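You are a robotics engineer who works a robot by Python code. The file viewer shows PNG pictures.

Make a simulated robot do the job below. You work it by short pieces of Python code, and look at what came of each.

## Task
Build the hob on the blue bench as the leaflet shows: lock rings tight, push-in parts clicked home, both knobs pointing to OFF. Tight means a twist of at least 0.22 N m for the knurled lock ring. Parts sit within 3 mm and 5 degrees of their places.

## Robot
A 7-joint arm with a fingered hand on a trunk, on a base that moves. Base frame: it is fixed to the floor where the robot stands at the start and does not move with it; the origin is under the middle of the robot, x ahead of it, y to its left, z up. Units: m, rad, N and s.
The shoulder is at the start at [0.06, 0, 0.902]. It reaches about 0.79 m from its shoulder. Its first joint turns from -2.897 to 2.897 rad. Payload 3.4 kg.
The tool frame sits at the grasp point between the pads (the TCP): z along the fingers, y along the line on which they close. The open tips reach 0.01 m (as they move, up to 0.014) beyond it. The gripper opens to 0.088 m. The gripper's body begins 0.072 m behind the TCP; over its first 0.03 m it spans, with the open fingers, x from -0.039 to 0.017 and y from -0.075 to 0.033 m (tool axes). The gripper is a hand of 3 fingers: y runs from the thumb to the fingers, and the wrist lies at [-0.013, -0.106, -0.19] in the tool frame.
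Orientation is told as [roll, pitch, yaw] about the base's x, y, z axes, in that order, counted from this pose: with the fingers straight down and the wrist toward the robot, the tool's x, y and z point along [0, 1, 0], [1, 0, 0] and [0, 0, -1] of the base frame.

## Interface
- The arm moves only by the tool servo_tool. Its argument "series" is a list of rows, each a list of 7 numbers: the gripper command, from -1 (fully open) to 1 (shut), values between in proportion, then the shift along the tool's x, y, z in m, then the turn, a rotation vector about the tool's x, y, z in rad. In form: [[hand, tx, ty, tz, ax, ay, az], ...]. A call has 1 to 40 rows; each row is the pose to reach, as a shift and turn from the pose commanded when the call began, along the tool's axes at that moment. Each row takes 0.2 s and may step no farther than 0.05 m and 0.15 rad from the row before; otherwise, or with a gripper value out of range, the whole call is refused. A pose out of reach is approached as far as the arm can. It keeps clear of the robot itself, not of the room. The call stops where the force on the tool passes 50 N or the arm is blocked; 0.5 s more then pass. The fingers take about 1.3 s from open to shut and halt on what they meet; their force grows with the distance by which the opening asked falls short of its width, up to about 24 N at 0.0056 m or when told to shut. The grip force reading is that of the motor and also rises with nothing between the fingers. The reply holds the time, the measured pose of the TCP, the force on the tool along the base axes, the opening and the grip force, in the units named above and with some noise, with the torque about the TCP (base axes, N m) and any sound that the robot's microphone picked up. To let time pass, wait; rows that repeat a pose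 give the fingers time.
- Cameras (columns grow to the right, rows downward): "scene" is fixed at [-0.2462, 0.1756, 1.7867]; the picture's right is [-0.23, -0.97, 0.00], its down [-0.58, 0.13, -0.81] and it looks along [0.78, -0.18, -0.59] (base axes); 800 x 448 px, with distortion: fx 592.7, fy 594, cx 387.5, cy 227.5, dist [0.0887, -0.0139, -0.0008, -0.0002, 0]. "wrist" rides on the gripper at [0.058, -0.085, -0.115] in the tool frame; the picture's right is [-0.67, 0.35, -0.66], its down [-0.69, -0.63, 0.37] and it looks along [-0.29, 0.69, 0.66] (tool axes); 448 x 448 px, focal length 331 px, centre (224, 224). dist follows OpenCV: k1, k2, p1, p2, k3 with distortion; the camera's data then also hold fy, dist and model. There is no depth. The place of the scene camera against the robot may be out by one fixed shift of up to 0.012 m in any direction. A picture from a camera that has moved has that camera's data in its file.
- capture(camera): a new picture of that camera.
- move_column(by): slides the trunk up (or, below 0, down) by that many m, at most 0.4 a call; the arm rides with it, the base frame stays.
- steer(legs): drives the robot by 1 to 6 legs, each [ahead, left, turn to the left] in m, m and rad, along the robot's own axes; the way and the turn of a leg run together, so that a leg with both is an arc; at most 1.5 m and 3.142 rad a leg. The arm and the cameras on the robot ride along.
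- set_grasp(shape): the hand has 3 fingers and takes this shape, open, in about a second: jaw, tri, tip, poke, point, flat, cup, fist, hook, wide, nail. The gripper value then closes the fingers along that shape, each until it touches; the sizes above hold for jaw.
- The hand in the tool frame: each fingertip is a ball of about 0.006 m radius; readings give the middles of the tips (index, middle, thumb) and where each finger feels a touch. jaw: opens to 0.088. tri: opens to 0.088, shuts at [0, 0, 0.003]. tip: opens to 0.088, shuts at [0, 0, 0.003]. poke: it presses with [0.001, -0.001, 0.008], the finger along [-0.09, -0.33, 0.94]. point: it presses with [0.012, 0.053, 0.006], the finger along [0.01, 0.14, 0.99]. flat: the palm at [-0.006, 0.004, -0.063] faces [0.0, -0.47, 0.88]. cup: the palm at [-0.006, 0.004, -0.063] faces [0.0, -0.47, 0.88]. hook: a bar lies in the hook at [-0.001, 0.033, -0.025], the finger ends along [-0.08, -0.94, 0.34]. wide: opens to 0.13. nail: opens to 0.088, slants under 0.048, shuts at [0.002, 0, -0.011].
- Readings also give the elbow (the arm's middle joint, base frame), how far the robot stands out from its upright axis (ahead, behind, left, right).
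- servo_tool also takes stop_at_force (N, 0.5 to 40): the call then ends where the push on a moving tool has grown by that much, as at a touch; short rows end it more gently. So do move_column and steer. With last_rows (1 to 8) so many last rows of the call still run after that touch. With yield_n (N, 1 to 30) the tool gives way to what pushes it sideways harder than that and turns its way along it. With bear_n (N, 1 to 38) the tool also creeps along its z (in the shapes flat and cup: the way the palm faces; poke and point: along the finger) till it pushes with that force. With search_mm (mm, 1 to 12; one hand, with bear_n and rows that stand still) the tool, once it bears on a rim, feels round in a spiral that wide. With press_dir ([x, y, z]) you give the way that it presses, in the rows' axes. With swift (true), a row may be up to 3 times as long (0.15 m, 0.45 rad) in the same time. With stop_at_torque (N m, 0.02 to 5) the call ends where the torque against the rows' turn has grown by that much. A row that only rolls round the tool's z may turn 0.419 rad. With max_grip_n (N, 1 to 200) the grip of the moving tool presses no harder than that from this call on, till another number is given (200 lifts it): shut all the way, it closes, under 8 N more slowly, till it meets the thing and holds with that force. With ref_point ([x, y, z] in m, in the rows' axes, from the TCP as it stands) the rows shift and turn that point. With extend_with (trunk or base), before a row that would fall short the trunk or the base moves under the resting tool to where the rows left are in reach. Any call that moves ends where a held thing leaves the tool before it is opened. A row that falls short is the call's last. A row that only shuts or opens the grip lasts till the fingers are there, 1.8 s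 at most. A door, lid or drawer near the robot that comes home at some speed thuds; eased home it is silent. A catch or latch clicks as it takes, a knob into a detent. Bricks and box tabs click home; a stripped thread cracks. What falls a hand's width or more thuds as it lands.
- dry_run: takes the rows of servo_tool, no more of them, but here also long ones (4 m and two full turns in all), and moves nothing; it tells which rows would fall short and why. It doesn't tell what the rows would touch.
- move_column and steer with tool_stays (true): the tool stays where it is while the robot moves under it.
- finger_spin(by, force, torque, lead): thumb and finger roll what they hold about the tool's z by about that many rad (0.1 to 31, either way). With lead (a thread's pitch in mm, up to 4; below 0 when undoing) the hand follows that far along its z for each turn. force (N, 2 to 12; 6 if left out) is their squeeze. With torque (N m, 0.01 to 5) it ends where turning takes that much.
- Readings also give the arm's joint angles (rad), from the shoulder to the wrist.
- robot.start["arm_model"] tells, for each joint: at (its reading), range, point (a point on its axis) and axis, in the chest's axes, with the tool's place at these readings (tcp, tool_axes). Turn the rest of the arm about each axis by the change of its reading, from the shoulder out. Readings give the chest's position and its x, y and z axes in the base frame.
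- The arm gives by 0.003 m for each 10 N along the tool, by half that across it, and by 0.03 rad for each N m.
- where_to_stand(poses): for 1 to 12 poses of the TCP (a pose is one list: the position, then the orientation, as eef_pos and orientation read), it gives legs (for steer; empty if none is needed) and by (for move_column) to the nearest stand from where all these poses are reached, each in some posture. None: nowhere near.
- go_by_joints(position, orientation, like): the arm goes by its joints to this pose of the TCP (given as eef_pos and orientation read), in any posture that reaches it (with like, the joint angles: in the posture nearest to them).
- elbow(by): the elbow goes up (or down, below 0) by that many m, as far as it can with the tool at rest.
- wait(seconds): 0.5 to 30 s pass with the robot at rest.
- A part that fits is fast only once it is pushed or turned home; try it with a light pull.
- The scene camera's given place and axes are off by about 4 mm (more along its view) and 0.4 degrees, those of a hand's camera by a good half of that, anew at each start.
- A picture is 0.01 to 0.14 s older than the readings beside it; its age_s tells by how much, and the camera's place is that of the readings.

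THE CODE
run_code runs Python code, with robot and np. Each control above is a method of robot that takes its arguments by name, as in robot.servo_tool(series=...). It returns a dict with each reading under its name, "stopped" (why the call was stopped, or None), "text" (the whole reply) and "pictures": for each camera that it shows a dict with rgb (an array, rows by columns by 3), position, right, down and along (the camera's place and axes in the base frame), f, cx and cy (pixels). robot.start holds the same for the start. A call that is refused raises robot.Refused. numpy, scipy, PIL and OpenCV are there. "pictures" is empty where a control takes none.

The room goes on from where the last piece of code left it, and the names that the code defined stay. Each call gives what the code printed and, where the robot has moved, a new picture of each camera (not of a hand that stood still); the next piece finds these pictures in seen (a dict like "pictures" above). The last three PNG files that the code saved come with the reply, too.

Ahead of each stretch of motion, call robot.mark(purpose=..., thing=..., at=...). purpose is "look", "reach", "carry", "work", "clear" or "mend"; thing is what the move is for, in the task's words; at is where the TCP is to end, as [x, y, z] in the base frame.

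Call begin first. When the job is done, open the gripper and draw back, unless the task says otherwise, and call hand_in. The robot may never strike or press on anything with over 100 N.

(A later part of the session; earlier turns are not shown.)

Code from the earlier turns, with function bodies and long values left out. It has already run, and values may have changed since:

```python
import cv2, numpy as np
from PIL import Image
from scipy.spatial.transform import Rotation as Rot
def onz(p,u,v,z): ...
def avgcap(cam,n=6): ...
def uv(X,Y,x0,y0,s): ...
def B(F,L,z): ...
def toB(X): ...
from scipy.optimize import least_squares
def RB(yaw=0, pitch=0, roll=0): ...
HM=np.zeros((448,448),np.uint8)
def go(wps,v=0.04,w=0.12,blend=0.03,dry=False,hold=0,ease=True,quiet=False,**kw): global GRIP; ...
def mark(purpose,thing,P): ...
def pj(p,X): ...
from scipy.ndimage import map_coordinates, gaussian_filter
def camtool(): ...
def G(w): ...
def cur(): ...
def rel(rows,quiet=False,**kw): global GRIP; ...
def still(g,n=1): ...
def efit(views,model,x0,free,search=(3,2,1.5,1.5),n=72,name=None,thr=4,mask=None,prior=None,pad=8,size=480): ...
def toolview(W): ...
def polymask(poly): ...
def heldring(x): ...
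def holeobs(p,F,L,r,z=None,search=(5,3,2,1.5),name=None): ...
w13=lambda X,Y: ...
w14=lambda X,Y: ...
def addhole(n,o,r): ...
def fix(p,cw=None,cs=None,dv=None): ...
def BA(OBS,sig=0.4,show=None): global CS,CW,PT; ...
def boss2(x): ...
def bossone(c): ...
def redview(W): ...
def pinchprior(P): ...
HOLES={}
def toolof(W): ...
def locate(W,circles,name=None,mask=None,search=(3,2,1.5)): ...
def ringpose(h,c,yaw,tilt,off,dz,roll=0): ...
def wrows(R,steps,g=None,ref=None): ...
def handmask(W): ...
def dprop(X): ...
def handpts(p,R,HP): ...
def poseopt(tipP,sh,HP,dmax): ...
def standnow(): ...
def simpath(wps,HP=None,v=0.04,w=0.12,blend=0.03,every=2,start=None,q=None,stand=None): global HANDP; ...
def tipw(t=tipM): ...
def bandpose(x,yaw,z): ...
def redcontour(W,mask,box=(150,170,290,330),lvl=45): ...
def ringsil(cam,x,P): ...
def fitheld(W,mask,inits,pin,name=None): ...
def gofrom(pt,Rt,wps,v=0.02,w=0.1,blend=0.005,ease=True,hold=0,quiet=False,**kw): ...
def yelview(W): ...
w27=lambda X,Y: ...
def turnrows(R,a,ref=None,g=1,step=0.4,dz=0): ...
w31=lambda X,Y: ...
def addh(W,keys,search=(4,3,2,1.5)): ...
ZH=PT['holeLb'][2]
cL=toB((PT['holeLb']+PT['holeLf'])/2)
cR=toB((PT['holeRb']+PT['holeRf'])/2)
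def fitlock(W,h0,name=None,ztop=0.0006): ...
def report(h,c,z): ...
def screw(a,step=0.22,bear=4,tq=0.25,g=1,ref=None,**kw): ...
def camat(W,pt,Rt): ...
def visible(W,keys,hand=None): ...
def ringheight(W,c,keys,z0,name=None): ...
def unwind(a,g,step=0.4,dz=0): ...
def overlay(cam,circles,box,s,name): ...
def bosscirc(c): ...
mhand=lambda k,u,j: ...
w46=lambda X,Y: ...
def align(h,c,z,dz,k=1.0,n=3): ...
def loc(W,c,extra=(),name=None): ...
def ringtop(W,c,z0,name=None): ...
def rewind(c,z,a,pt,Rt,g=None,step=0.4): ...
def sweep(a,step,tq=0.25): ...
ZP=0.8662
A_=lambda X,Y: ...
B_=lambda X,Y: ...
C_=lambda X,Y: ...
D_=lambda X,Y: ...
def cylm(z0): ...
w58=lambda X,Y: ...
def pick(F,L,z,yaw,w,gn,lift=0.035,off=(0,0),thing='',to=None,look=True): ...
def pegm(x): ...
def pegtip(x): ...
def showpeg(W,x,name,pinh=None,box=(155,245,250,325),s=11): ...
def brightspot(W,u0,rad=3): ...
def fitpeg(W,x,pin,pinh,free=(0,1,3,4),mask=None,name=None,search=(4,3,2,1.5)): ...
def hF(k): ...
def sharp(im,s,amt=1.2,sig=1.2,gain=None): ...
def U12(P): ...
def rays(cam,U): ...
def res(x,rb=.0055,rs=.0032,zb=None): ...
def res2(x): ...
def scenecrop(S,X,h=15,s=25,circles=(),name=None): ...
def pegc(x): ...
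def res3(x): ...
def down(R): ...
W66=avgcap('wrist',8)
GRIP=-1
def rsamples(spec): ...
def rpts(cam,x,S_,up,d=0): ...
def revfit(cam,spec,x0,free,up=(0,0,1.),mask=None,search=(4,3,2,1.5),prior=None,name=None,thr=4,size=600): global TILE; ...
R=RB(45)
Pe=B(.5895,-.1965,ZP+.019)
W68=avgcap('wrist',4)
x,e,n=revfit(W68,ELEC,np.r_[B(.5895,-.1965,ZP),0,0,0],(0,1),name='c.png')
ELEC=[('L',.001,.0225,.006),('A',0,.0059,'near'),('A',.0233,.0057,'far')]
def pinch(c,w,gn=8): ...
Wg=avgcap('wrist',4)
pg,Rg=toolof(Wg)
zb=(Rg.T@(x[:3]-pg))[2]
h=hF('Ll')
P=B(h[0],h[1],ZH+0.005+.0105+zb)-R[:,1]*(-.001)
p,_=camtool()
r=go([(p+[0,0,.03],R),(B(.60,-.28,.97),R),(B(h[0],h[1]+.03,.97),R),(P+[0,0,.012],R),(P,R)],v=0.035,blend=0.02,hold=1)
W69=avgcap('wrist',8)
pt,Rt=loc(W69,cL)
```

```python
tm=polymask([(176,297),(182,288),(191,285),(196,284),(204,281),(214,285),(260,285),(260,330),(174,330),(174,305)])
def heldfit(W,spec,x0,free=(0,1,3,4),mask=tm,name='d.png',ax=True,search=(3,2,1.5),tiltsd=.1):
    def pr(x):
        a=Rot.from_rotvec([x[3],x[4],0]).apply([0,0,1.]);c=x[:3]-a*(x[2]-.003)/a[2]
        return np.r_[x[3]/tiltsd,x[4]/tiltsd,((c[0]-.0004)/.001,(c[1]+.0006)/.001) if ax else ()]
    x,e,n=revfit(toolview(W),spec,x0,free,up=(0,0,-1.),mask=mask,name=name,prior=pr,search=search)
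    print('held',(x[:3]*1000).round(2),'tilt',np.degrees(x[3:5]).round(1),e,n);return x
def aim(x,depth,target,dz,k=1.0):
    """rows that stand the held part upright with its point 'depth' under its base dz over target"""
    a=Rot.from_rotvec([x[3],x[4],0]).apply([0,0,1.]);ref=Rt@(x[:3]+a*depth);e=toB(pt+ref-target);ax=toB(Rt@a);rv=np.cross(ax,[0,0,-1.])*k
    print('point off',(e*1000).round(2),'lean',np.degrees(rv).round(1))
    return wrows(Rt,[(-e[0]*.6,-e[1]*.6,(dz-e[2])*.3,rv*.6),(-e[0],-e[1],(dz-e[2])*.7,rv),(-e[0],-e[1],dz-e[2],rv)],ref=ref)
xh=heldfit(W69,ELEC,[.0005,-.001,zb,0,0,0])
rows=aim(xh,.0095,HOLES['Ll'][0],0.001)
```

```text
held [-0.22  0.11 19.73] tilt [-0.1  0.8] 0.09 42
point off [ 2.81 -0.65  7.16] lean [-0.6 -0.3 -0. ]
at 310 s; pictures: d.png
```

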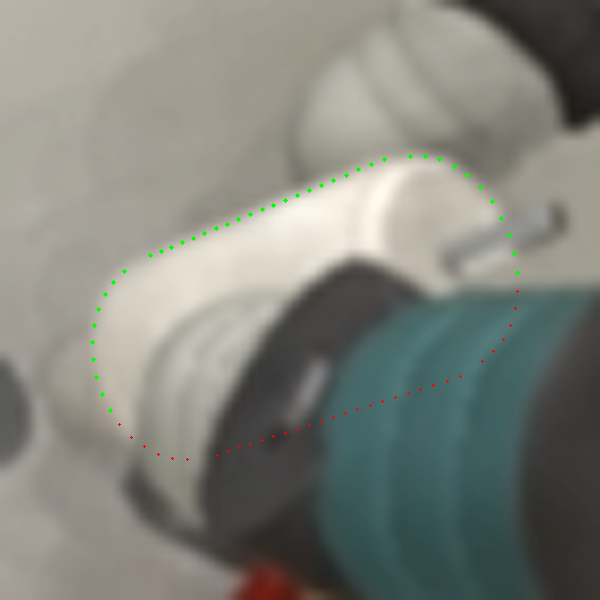

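```python
def press(n=10,F=10,gn=12,**kw):
    r=rel(still(1,n),bear_n=F,press_dir=down(camtool()[1]),max_grip_n=gn,**kw);return r
def pull(f0,target=4,k=2.0):
    d=(f0+target)/k/1000;R_=camtool()[1]
    r=rel(wrows(R_,[(0,0,d*t) for t in (.35,.65,.87,1,1,1)]));return r
r=rel(rows,quiet=True);mark('work','electrode',HOLES['Ll'][0]+[0,0,zb])
r=press()
if r.get('heard') and 'snap' in str(r['heard']):
    r=pull(r['force'][2])
W70=avgcap('wrist',4);pt,Rt=loc(W70,cL)
Image.fromarray(sharp(W70['rgb'][245:325,150:240],10,gain=(0,200))).save('c.png')
```

```text
t 313.4 stop None | FLz [ 0.6152 -0.4991  0.9371] rpy [-0.5  0.3 45.3] | f [ 1.1  0.1 10. ] tq [0.02, 0.0, 0.0] | open 0.0068 gf 11.9 | q [ 0.44 -0.17  0.47  2.22  0.79  0.73 -1.27]
   > mean force: [1.0, 0.76, 8.32]
   > touch: [[-0.0001, 0.0081, 0.0029], -, [-0.0011, -0.005, 0.0017]]
   > joints allow a turn about the tool's z of: [0.698, -2.967]
locate [-1.1639  0.1445 -0.1436] [-1.0377  0.2953  0.3326] 0.205 69 tool [ 0.6157 -0.498   0.9373]
at 313 s; pictures: scene, wrist, c.png
```

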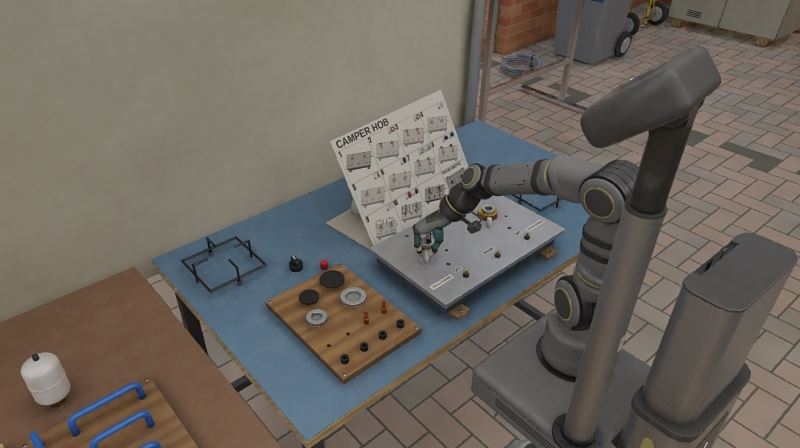

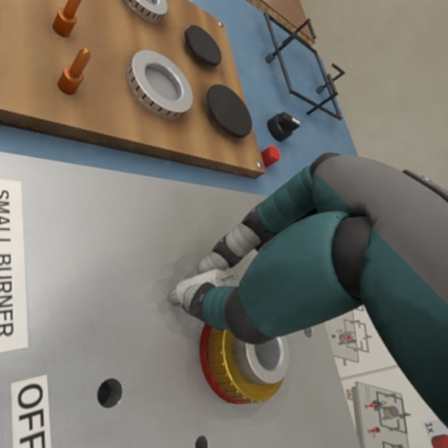

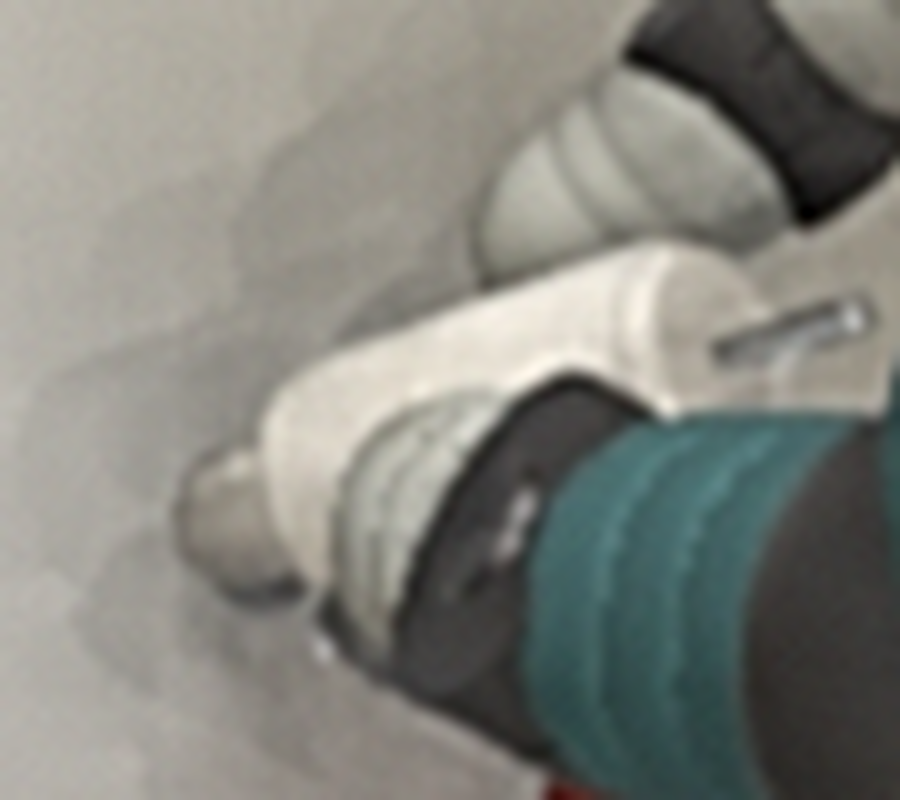

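```python
xh=heldfit(W70,ELEC,[.0005,-.001,zb-.001,0,.1,0],search=(4,3,2,1.5))
rows=aim(xh,.0095,HOLES['Ll'][0],0.0)
pt,Rt=loc(W70,cL,name='l.png')
```

```text
held [-1.13  1.87 18.73] tilt [-9.9 -3.8] 0.11 35
point off [ 2.65  2.26 -0.95] lean [-3.6  9.8  0. ]
locate [-1.1639  0.1445 -0.1436] [-1.0377  0.2953  0.3326] 0.205 69 tool [ 0.6157 -0.498   0.9373]
at 313 s; pictures: d.png, l.png
```

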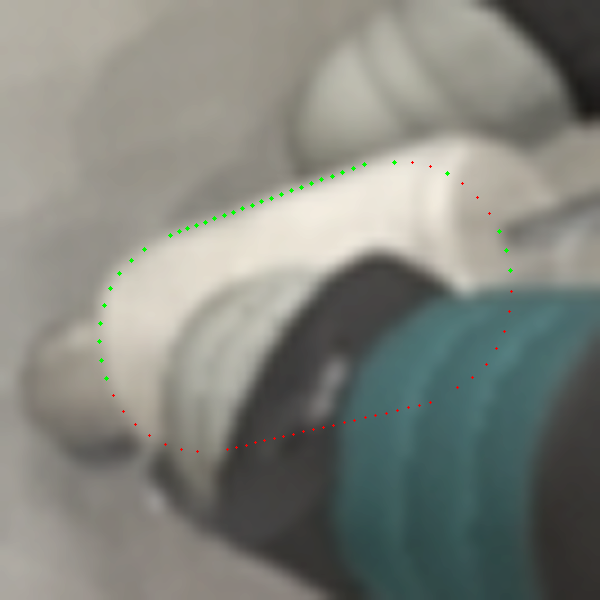

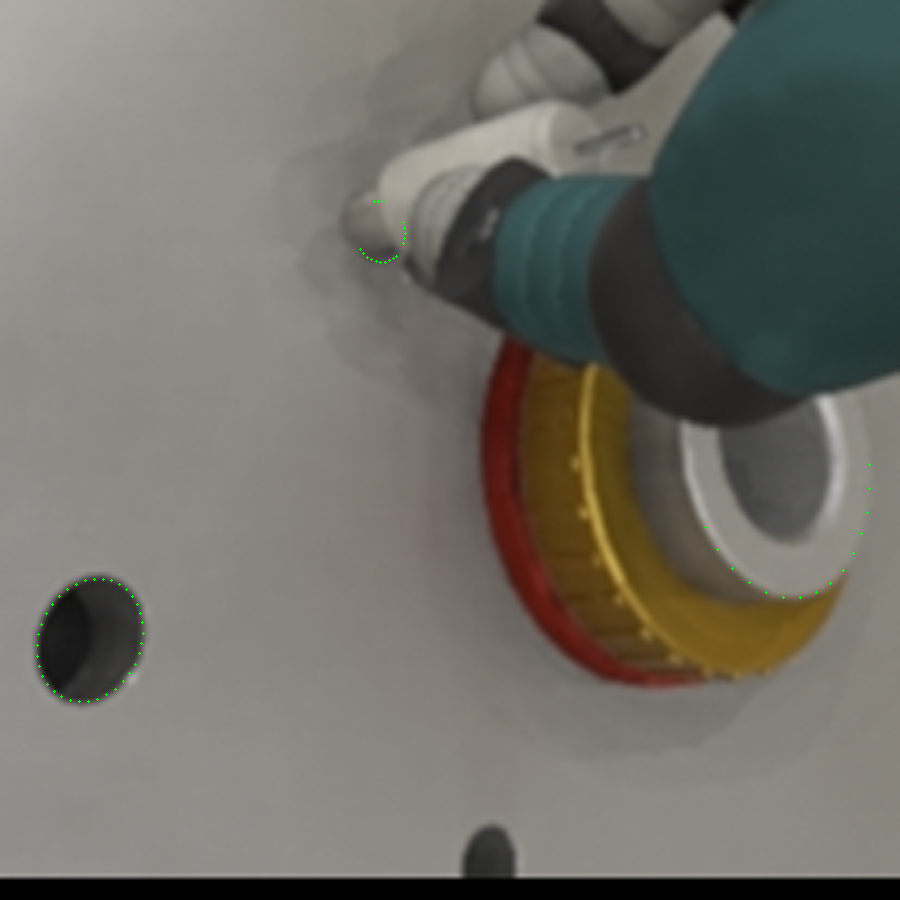

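```python
def pinfit(W,spec,x0,pin,pinh,free=(0,1,2,3,4),name='d.png',mask=tm,search=(2,1.5,1.5)):
    cam=fix(toolview(W))
    def pr(x):
        a=Rot.from_rotvec([x[3],x[4],0]).apply([0,0,1.]);c=x[:3]-a*(x[2]-.003)/a[2]
        return np.r_[x[3]/.05,x[4]/.3,(c[0]-.0004)/.001,(c[1]+.0006)/.001,(x[2]-x0[2])/.002,np.repeat((pj(cam,x[:3]-a*pinh)[0]-pin)*.5,8)]
    x=np.array(x0,float)
    x,e,n=revfit(cam,spec,x,free,up=(0,0,-1.),mask=mask,name=name,prior=pr,search=search)
    print('held',(x[:3]*1000).round(2),'tilt',np.degrees(x[3:5]).round(1),e,n);return x
p69=brightspot(W69,(227,278));p70=brightspot(W70,(235,277));print(p69,p70)
x69=pinfit(W69,ELEC,[-.0002,.0001,.0197,0,0.01,0],p69,.032,name='c.png')
xh=pinfit(W70,ELEC,[.0015,-.001,.0175,0,.13,0],p70,.032)
rows=aim(xh,.0095,HOLES['Ll'][0],0.0)
```

```text
[228.15 282.35] [239.35 278.65]
held [ 0.22 -0.46 18.84] tilt [0.  1.8] 0.26 41
held [ 1.69 -2.44 15.97] tilt [4.1 6.1] 0.44 29
point off [-5.18  0.73  1.72] lean [-0.7 -7.1 -0. ]
at 313 s; pictures: c.png, d.png
```

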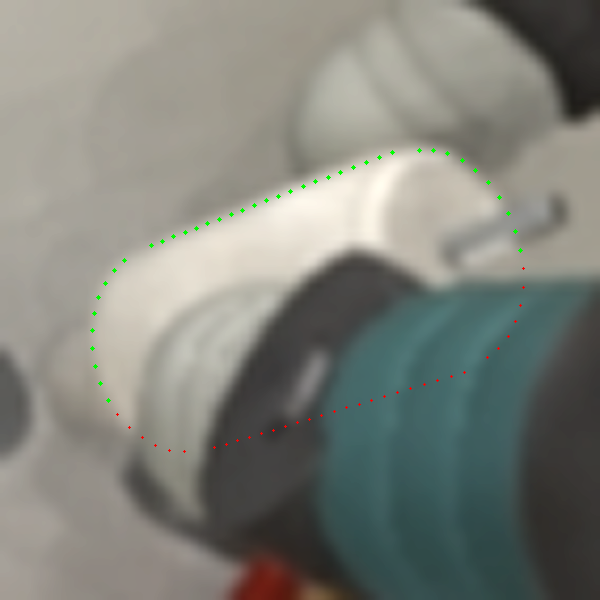

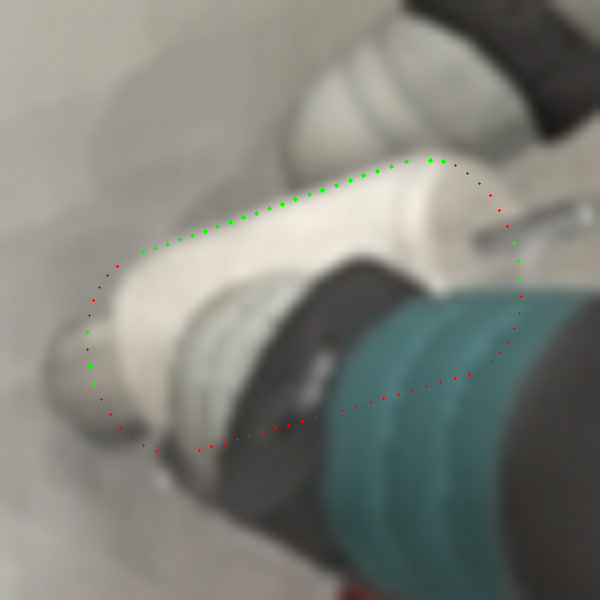

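```python
x69=pinfit(W69,ELEC,[-.0002,.0001,.0195,0,0.01,0],np.array([226.6,277.5]),.032,name='c.png')
xh=pinfit(W70,ELEC,[.0015,-.0005,.016,0,.1,0],np.array([235.05,276.25]),.032)
rows=aim(xh,.0095,HOLES['Ll'][0],0.0)
```

```text
held [ 0.02 -0.34 19.11] tilt [-0.1  0.7] 0.1 42
held [ 0.61 -1.06 15.48] tilt [2.5 4.4] 0.14 39
point off [-3.06  0.95  2.18] lean [-0.6 -4.7 -0. ]
at 313 s; pictures: c.png, d.png
```

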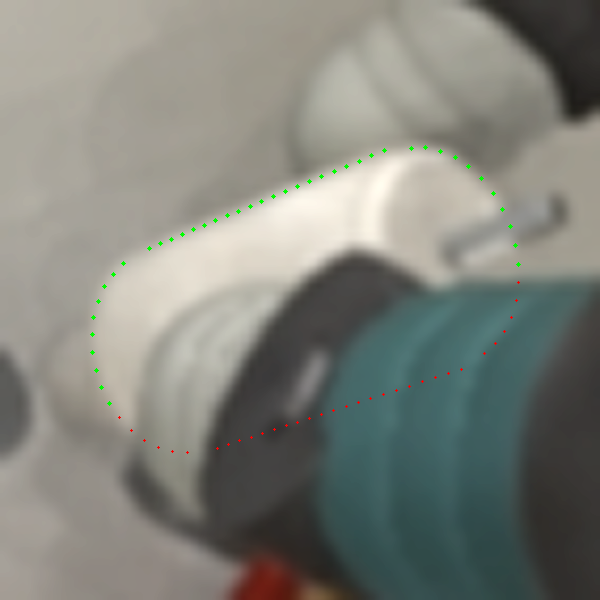

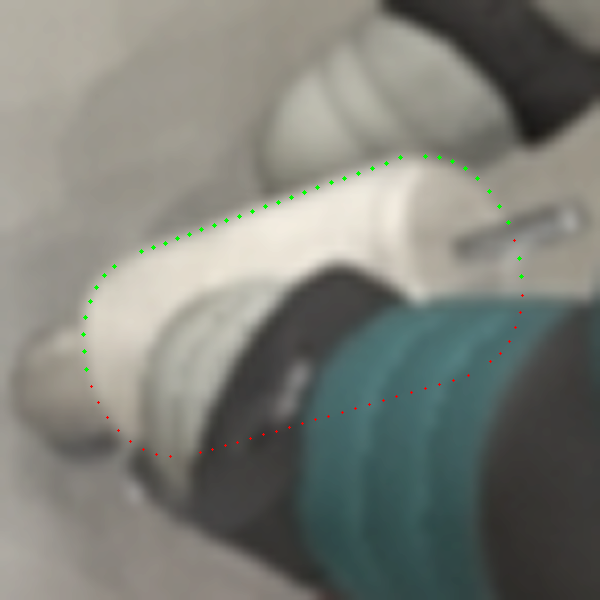

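```python
cam=camat(W70,pt,Rt)
for dz in (.002,.003): print((toB(onz(cam,173.85,296.55,ZH+dz))-hF('Ll'))*1000)
e=toB(onz(cam,173.85,296.55,ZH+.0028))-hF('Ll');rv=np.radians([-.3,-2.5,0])
ref=Rt@np.array([.0012,-.001,.026])
r=rel(wrows(Rt,[(0,0,.002),(-e[0]*.5,-e[1]*.5,.0045,rv*.5),(-e[0],-e[1],.0045,rv),(-e[0],-e[1],.003,rv)],ref=ref))
W71=avgcap('wrist',6);pt,Rt=loc(W71,cL)
Image.fromarray(sharp(W71['rgb'][245:325,150:240],10,gain=(0,200))).save('c.png')
```

```text
[-2.3984  0.9398  2.    ]
[-3.1061  0.8086  3.    ]
t 314.4 stop None | FLz [ 0.6158 -0.4995  0.939 ] rpy [-2.1 -0.9 45.2] | f [0.  0.1 3.6] tq [0.01, 0.01, -0.01] | open 0.0069 gf 12.1 | q [ 0.44 -0.2   0.46  2.24  0.83  0.71 -1.32]
   > touch: [[0.0001, 0.0061, 0.0028], -, [0.0001, -0.0055, 0.0031]]
   > joints allow a turn about the tool's z of: [0.698, -2.967]
locate [ 0.3585  0.5219 -0.7666] [-0.5193  0.2522  0.0713] 0.196 69 tool [ 0.6163 -0.4987  0.9385]
at 314 s; pictures: scene, wrist, c.png
```

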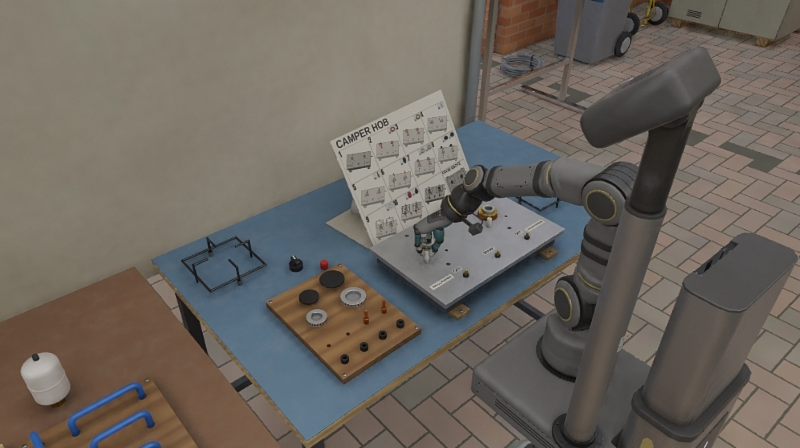

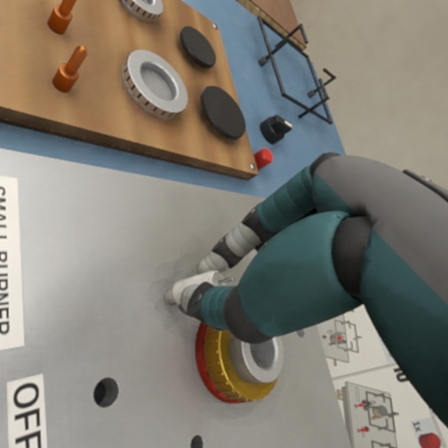

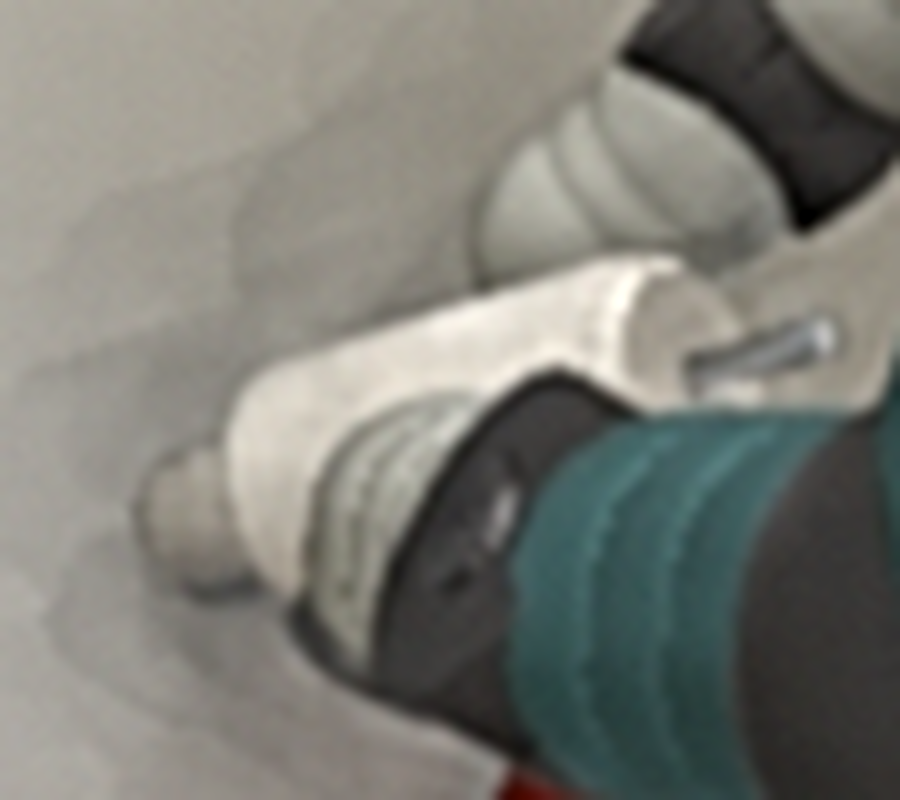

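```python
mark('mend','electrode',pt+[0,0,.003])
r=rel(wrows(Rt,[(0,0,.002),(0,0,.0035),(0,0,.0035)]),max_grip_n=10)
W72=avgcap('wrist',10);pt,Rt=loc(W72,cL)
Image.fromarray(sharp(W72['rgb'][245:325,150:240],10,gain=(0,200))).save('c.png')
```

```text
t 315.1 stop None | FLz [ 0.6175 -0.5002  0.9398] rpy [-2.2 -0.9 45.3] | f [-0.   0.1  0.9] tq [-0.01, 0.0, -0.02] | open 0.0077 gf 10.7 | q [ 0.44 -0.19  0.46  2.24  0.82  0.71 -1.31]
   > touch: [[0.002, 0.0056, 0.0027], -, [0.0004, -0.0052, 0.0019]]
   > joints allow a turn about the tool's z of: [0.698, -2.967]
locate [0.6803 0.4436 0.8763] [-7.602   0.0923 -0.04  ] 0.25 78 tool [ 0.6174 -0.4994  0.9395]
at 315 s; pictures: scene, wrist, c.png
```

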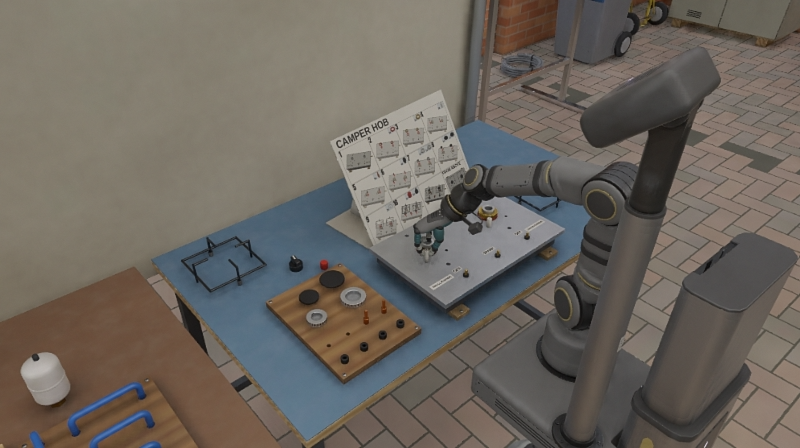

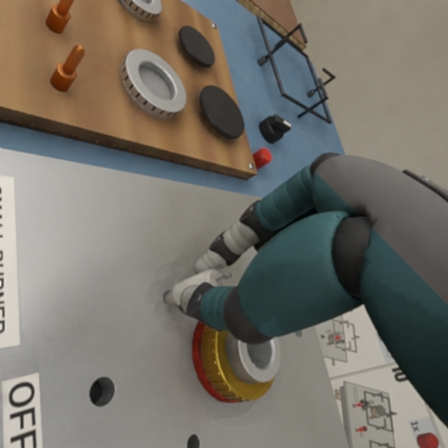

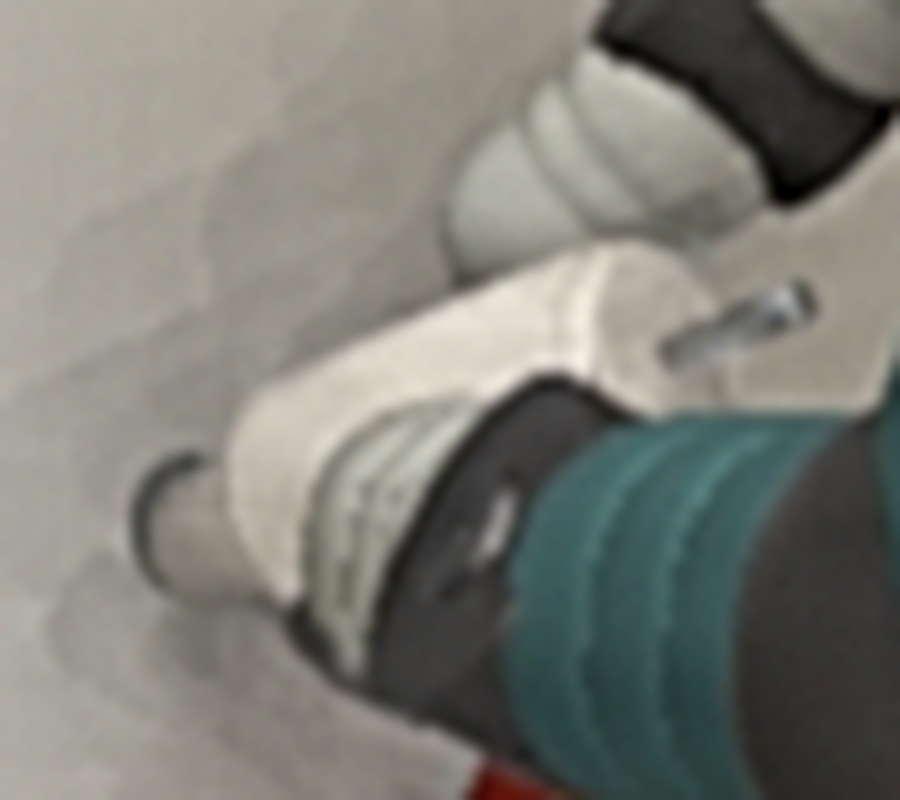

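```python
xh=pinfit(W72,ELEC,[.0005,-.001,.0185,0,.03,0],np.array(uv(795,303,150,245,10)),.032)
rows=aim(xh,.0105,HOLES['Ll'][0],0.0)
cam=camat(W72,pt,Rt);print(pj(cam,HOLES['Ll'][0]),uv(195,525,150,245,10))
```

```text
held [ 0.62 -1.31 17.96] tilt [3.4 1.8] 0.19 41
point off [-0.24 -0.98  0.82] lean [ 1.6 -1.3  0. ]
[[168.3143 297.6708]] (169.05, 297.05)
at 315 s; pictures: d.png
```

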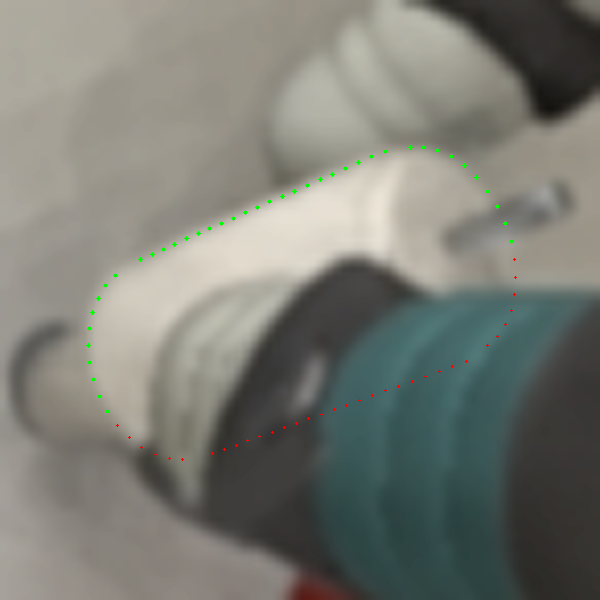

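```python
def aimin(x,depth,target,sink,k=1.0,step=.002):
    a=Rot.from_rotvec([x[3],x[4],0]).apply([0,0,1.]);ref=Rt@(x[:3]+a*depth);e=toB(pt+ref-target);ax=toB(Rt@a);rv=np.cross(ax,[0,0,-1.])*k
    print('point off',(e*1000).round(2),'lean',np.degrees(rv).round(1))
    z1=min(0,.0015-e[2]);steps=[(-e[0]*.7,-e[1]*.7,z1*.4,rv*.7),(-e[0],-e[1],z1*.8,rv),(-e[0],-e[1],z1,rv)]
    n=int(np.ceil((e[2]+sink+z1)/step))
    steps+=[(-e[0],-e[1],z1+(-e[2]-sink-z1)*t,rv) for t in np.arange(1,n+1)/n]
    return wrows(Rt,steps,ref=ref)
mark('work','electrode',HOLES['Ll'][0]+[0,0,.018])
r=rel(aimin(xh,.0105,HOLES['Ll'][0],.007),stop_at_force=3)
W73=avgcap('wrist',4);pt,Rt=loc(W73,cL);gap=pt[2]-xh[2]-ZH;print('gap',gap)
if gap<.006:
    r=press(8)
    if 'snap' in str(r.get('heard')): r=pull(r['force'][2])
W74=avgcap('wrist',4)
Image.fromarray(np.hstack([sharp(W['rgb'][245:325,150:240],8,gain=(0,200)) for W in(W73,W74)])).save('c.png')
```

```text
point off [-0.24 -0.98  0.82] lean [ 1.6 -1.3  0. ]
t 316.9 stop None | FLz [ 0.6167 -0.498   0.931 ] rpy [-2.1 -3.  45.2] | f [ 0.6 -1.1  0.3] tq [0.04, -0.02, 0.01] | open 0.0073 gf 10.5 | q [ 0.42 -0.19  0.43  2.28  0.91  0.68 -1.41]
   > touch: [[0.0012, 0.0052, 0.0024], -, [0.0005, -0.0063, 0.0036]]
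   > joints allow a turn about the tool's z of: [0.698, -3.142]
locate [ 0.7055 -0.9617  1.3604] [-0.2009 13.3276  0.6922] 0.22 74 tool [ 0.6169 -0.4985  0.9308]
gap 0.0025854058029696203
t 318.6 stop None | FLz [ 0.6162 -0.4998  0.927 ] rpy [-2.3 -3.3 45.2] | f [ 0.2 -1.9  9.6] tq [0.02, 0.0, -0.01] | open 0.0064 gf 11.4 | q [ 0.41 -0.18  0.43  2.29  0.93  0.66 -1.43]
   > mean force: [-0.15, -0.81, 7.48]
   > touch: [[0.0004, 0.005, 0.0033], -, [0.0, -0.0055, 0.0013]]
   > joints allow a turn about the tool's z of: [0.698, -3.142]
   > heard: snap
t 320.4 stop None | FLz [ 0.6124 -0.4963  0.9298] rpy [-1.9 -2.9 45.4] | f [-7.   4.2 -2.1] tq [-0.01, 0.05, 0.01] | open 0.0064 gf 12.1 | q [ 0.41 -0.2   0.43  2.29  0.92  0.68 -1.41]
   > mean force: [-3.27, -1.63, -3.7]
   > joints allow a turn about the tool's z of: [0.698, -3.142]
   > heard: pop
at 320 s; pictures: scene, wrist, c.png
```

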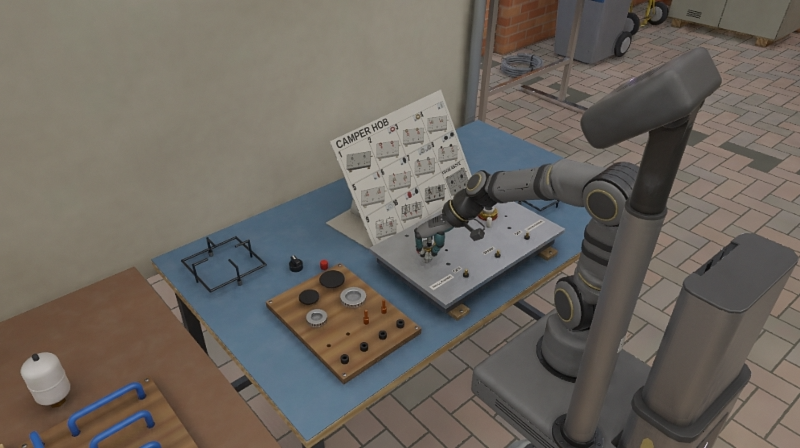

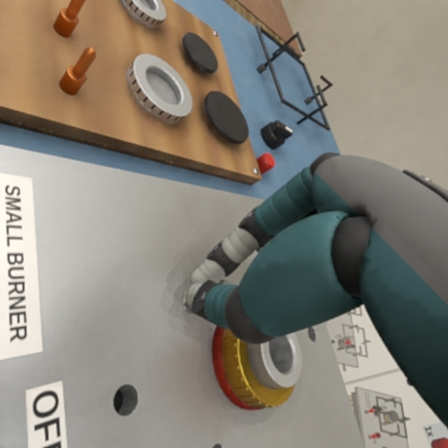

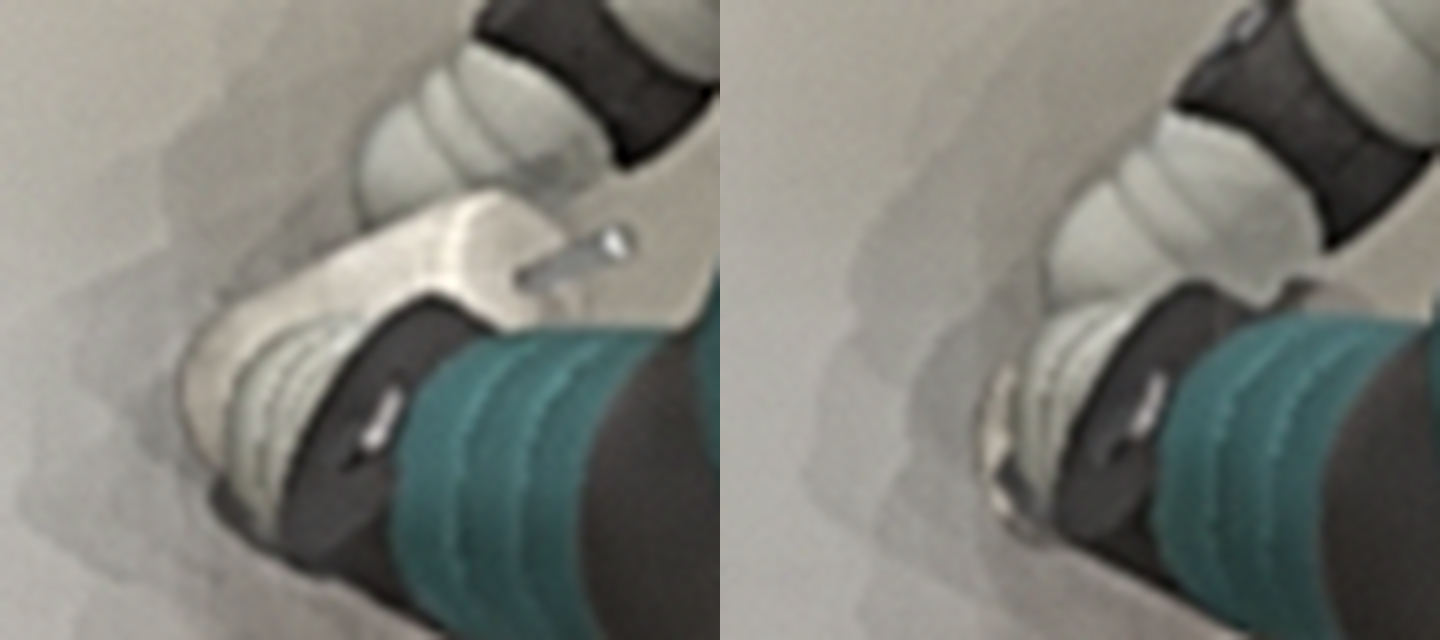

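```python
mark('mend','electrode',HOLES['Ll'][0]+[0,0,.021])
r=rel([[G(.022),0,0,0,0,0,0]]*2)
W75=avgcap('wrist',8);pt,Rt=loc(W75,cL,name='l.png')
x,e,n=revfit(camat(W75,pt,Rt),ELEC,np.r_[HOLES['Ll'][0],0,0,0],(2,3,4),name='d.png');print((toB(x[:3])-hF('Ll'))*1000,np.degrees(x[3:5]),e,n,'in tool',Rt.T@(x[:3]-pt)*1000,r['fingertips'])
```

```text
t 322.8 stop None | FLz [ 0.6121 -0.4957  0.9296] rpy [-2.1 -3.  45.4] | f [-0.5  0.6  0.2] tq [0.03, -0.03, 0.02] | open 0.0204 gf 0.1 | q [ 0.41 -0.2   0.43  2.3   0.92  0.68 -1.41]
   > mean force: [-0.57, -0.19, -0.07]
   > joints allow a turn about the tool's z of: [0.698, -3.142]
locate [ 2.2603  0.3579 -2.4037] [ 0.4259 -0.5098  0.1815] 0.217 26 tool [ 0.6104 -0.4941  0.9315]
[ 0.      0.     -0.6923] [-6.1237  3.4513] 0.44 49 in tool [-7.5274 -0.3303 22.2861] [[0.0006, 0.0163, 0.0033], [-0.0069, -0.0035, -0.04], [-0.0009, -0.0176, 0.003]]
at 323 s; pictures: scene, wrist, l.png, d.png
```

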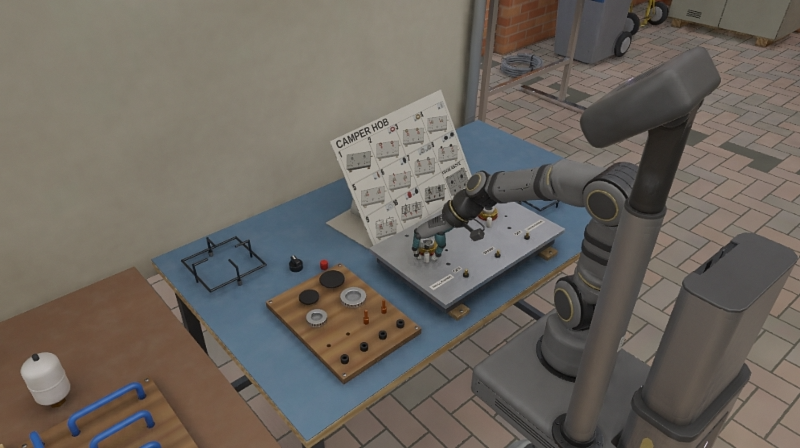

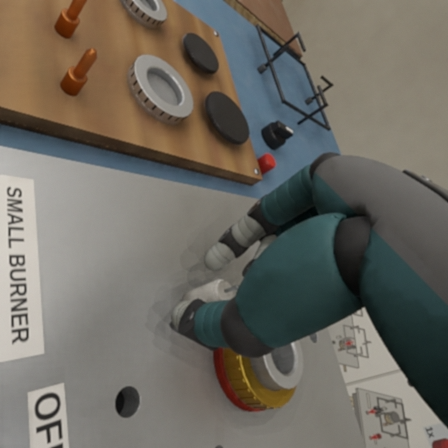

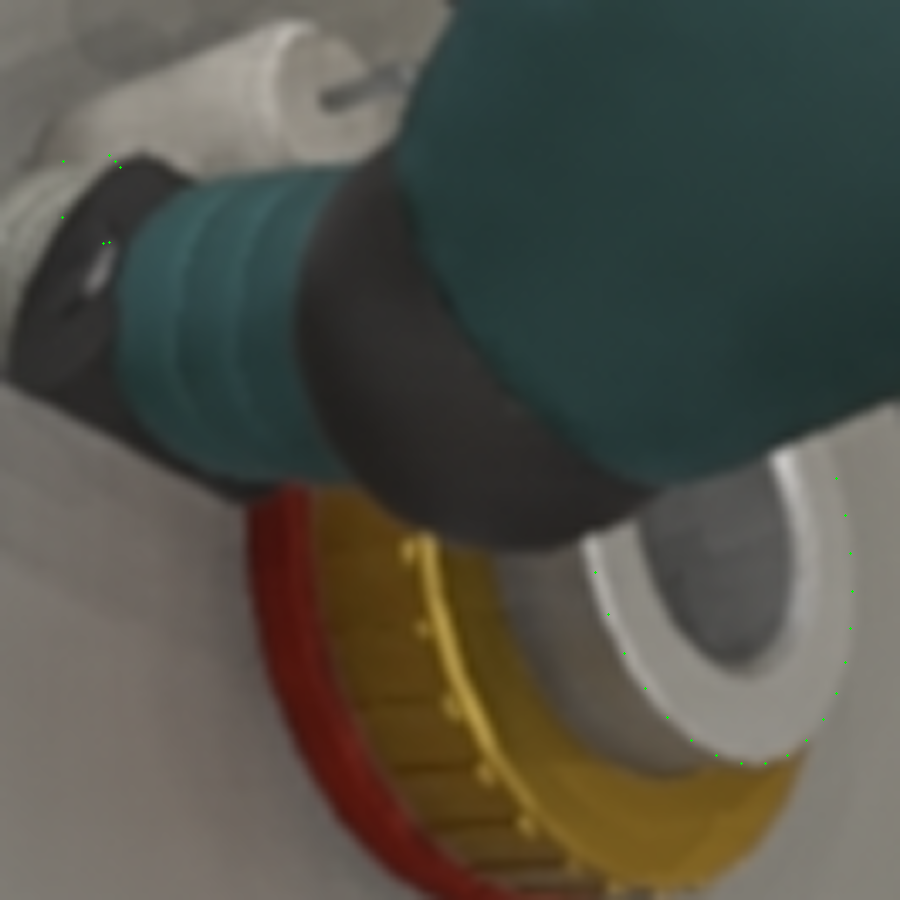

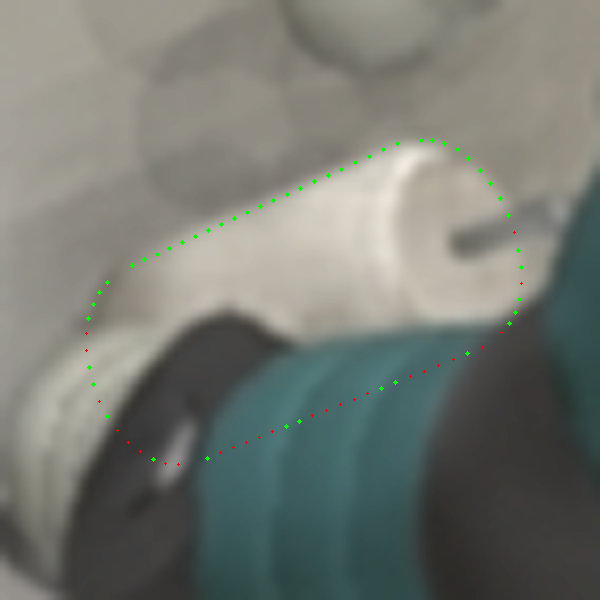

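```python
HMold=HM.copy()
HM=np.zeros((448,448),np.uint8)
cv2.fillPoly(HM,[np.array([(165,322),(178,298),(195,296),(235,295),(243,268),(203,268),(203,252),(250,208),(308,162),(335,150),(447,185),(447,420),(360,310),(262,362),(215,354)],np.int32)],1)
def visible(W,keys,hand=None):
    out=[];hm=cv2.dilate(HM,np.ones((13,13)))
    for k in keys:
        u=pj(fix(W),HOLES[k][0])[0]
        if 8<u[0]<440 and 8<u[1]<440 and not hm[int(u[1]),int(u[0])]: out.append(k)
    return out
FILLED={'Rl','Ll'}
def loc(W,c,extra=(),name=None,skip=(),search=(4,3,2,1.5)):
    ks=[k for k in visible(W,HOLES) if np.linalg.norm(HOLES[k][0]-W['position'])<0.3 and k not in FILLED and k not in skip]
    print(ks,end=' ')
    return locate(W,[HOLES[k] for k in ks]+([bosscirc(c)] if c is not None else [])+list(extra),mask=mhand,name=name,search=search)
pt,Rt=loc(W75,cL,name='l.png')
x,e,n=revfit(camat(W75,pt,Rt),ELEC,np.r_[HOLES['Ll'][0],0,0,0],(2,3,4),name='d.png',mask=mhand);print((toB(x[:3])-hF('Ll'))*1000,np.degrees(x[3:5]),e,n,'in tool',Rt.T@(x[:3]-pt)*1000)
x,e,n=revfit(camat(W75,pt,Rt),ELEC,np.r_[HOLES['Ll'][0],0,0,0],(0,1),mask=mhand);print((toB(x[:3])-hF('Ll'))*1000,np.degrees(x[3:5]),e,n,'in tool',Rt.T@(x[:3]-pt)*1000)
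```

```text
['Lf'] locate [-0.0059  0.8583 -0.4368] [-0.0199  0.8193  0.567 ] 0.2 54 tool [ 0.6128 -0.4947  0.9297]
[0.     0.     1.3873] [1.0289 0.3099] 0.3 32 in tool [-5.5147 -1.4405 18.2606]
[ 1.3266 -0.0613  0.    ] [0. 0.] 0.2 33 in tool [-6.4537 -0.6255 19.7242]
at 323 s; pictures: l.png, d.png
```

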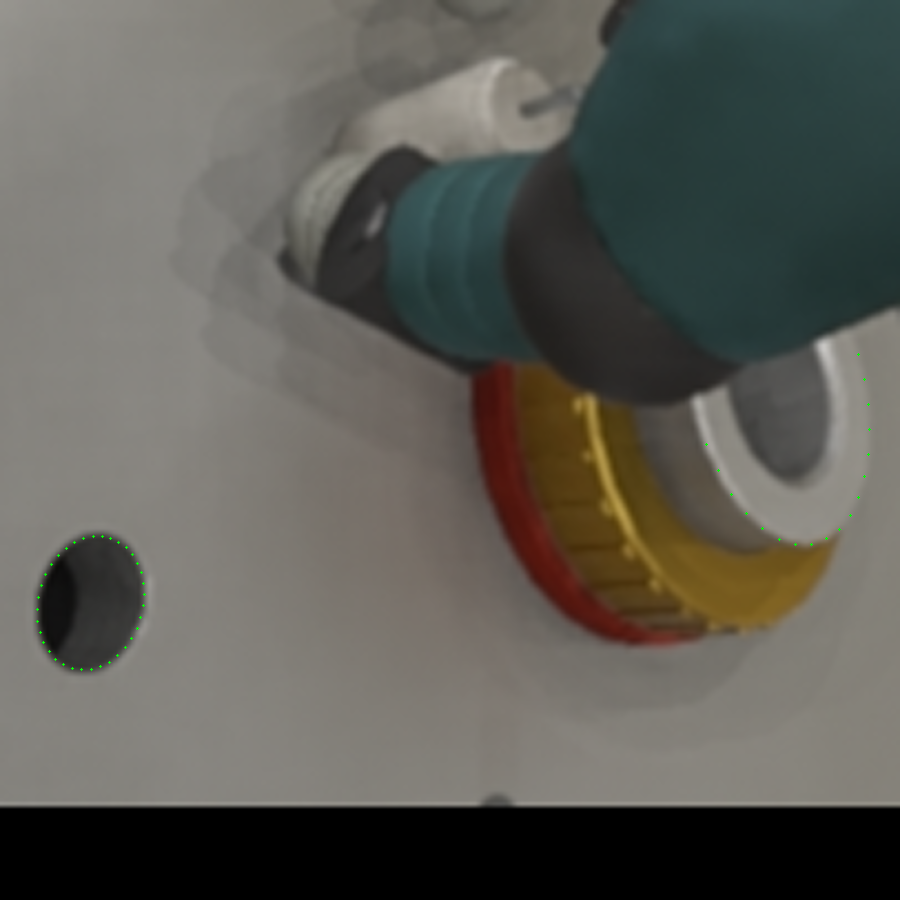

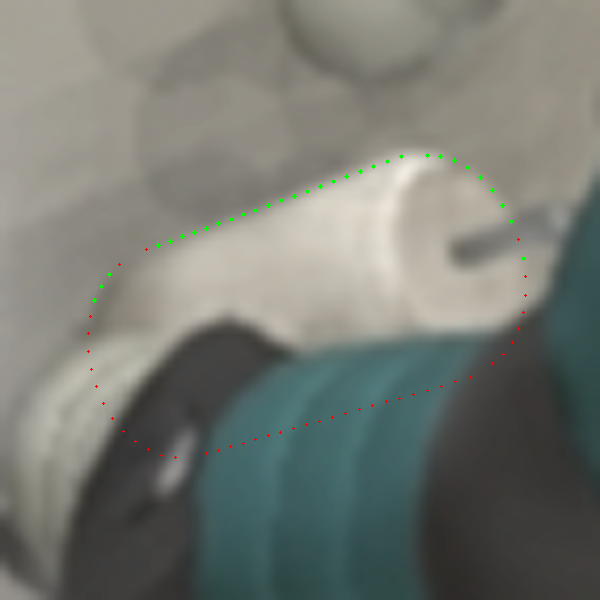

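```python
PC=np.array([.0007,-.0005,.003])
def centre(Pw,Rw,g=None):
    """rows that put the pinch's middle on world point Pw with orientation Rw"""
    d=Rt.T@(Pw-Rw@PC-pt);rv=Rot.from_matrix(Rt.T@Rw).as_rotvec();g=GRIP if g is None else g
    return [[g,*(d*t),*(rv*t)] for t in (.6,1,1)]
Pw=HOLES['Ll'][0]+[0,0,.0014+.016]
r=rel(centre(Pw,RB(45)),quiet=True)
W76=avgcap('wrist',6);pt,Rt=loc(W76,cL)
print('axis in tool',Rt.T@(Pw-pt)*1000)
x,e,n=revfit(camat(W76,pt,Rt),ELEC,np.r_[HOLES['Ll'][0]+[0,0,.0014],0,0,0],(0,1),mask=mhand,name='d.png');print((toB(x[:3])-hF('Ll'))*1000,e,n,'in tool',Rt.T@(x[:3]+[0,0,.016]-pt)*1000)
```

```text
['Lf', 'Lr'] locate [ 0.2246 -0.1806  0.9634] [-0.339   0.3975  0.6327] 0.178 75 tool [ 0.6217 -0.5032  0.931 ]
axis in tool [ 6.1665 -0.7704  3.3484]
[ 0.7004 -0.2333  1.4   ] 0.28 60 in tool [ 5.509  -0.4349  3.3543]
at 324 s; pictures: scene, wrist, d.png
```

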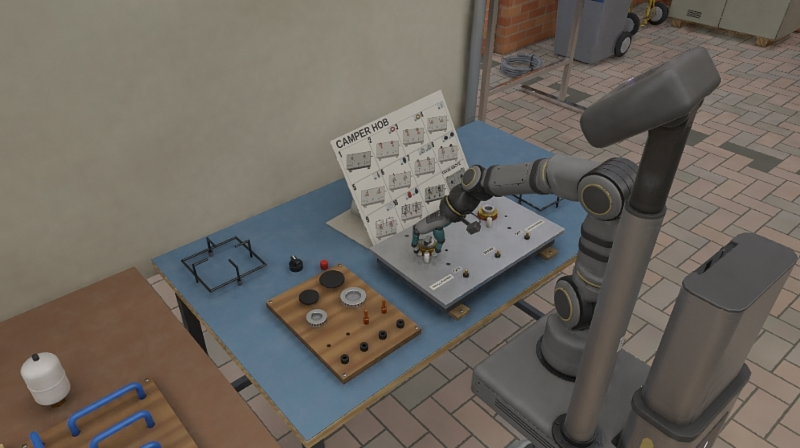

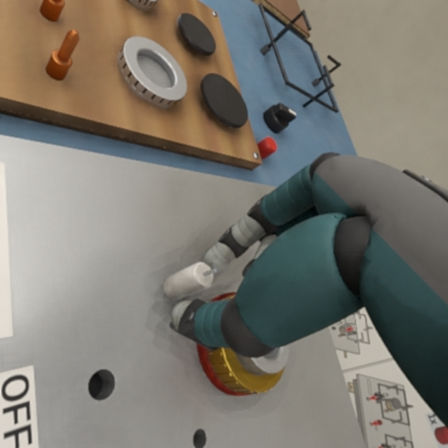

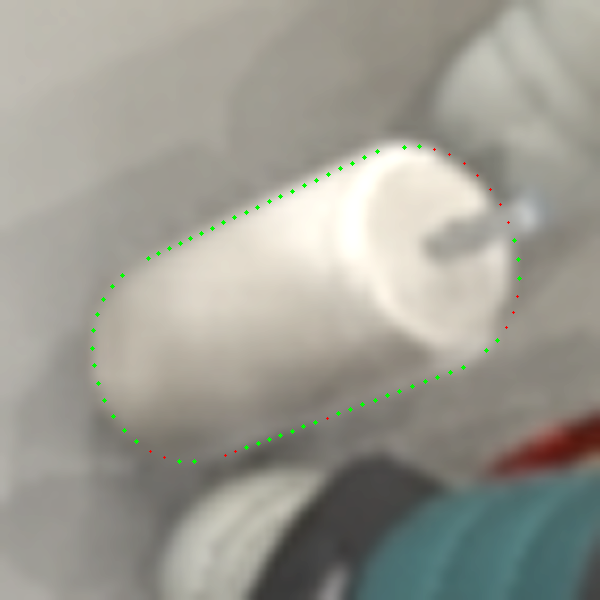

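```python
Pw=(x[:3]+HOLES['Ll'][0]+[0,0,.0014])/2+[0,0,.016]
r=rel(centre(Pw,RB(45)),quiet=True)
W77=avgcap('wrist',6);pt,Rt=loc(W77,cL)
print('axis in tool',Rt.T@(Pw-pt)*1000)
x,e,n=revfit(camat(W77,pt,Rt),ELEC,np.r_[HOLES['Ll'][0]+[0,0,.0014],0,0,0],(0,1),mask=mhand,name='d.png');c=Rt.T@(x[:3]+[0,0,.016]-pt);print((toB(x[:3])-hF('Ll'))*1000,e,n,'in tool',c*1000)
```

```text
['Lf'] locate [-0.3894 -0.5292  0.5783] [-0.1362  0.3114 -0.8998] 0.212 50 tool [ 0.6181 -0.4999  0.931 ]
axis in tool [ 0.9197 -0.4201  3.3802]
[ 0.0195 -0.3251  1.4   ] 0.23 43 in tool [ 1.006  -0.8013  3.3791]
at 325 s; pictures: scene, wrist, d.png
```

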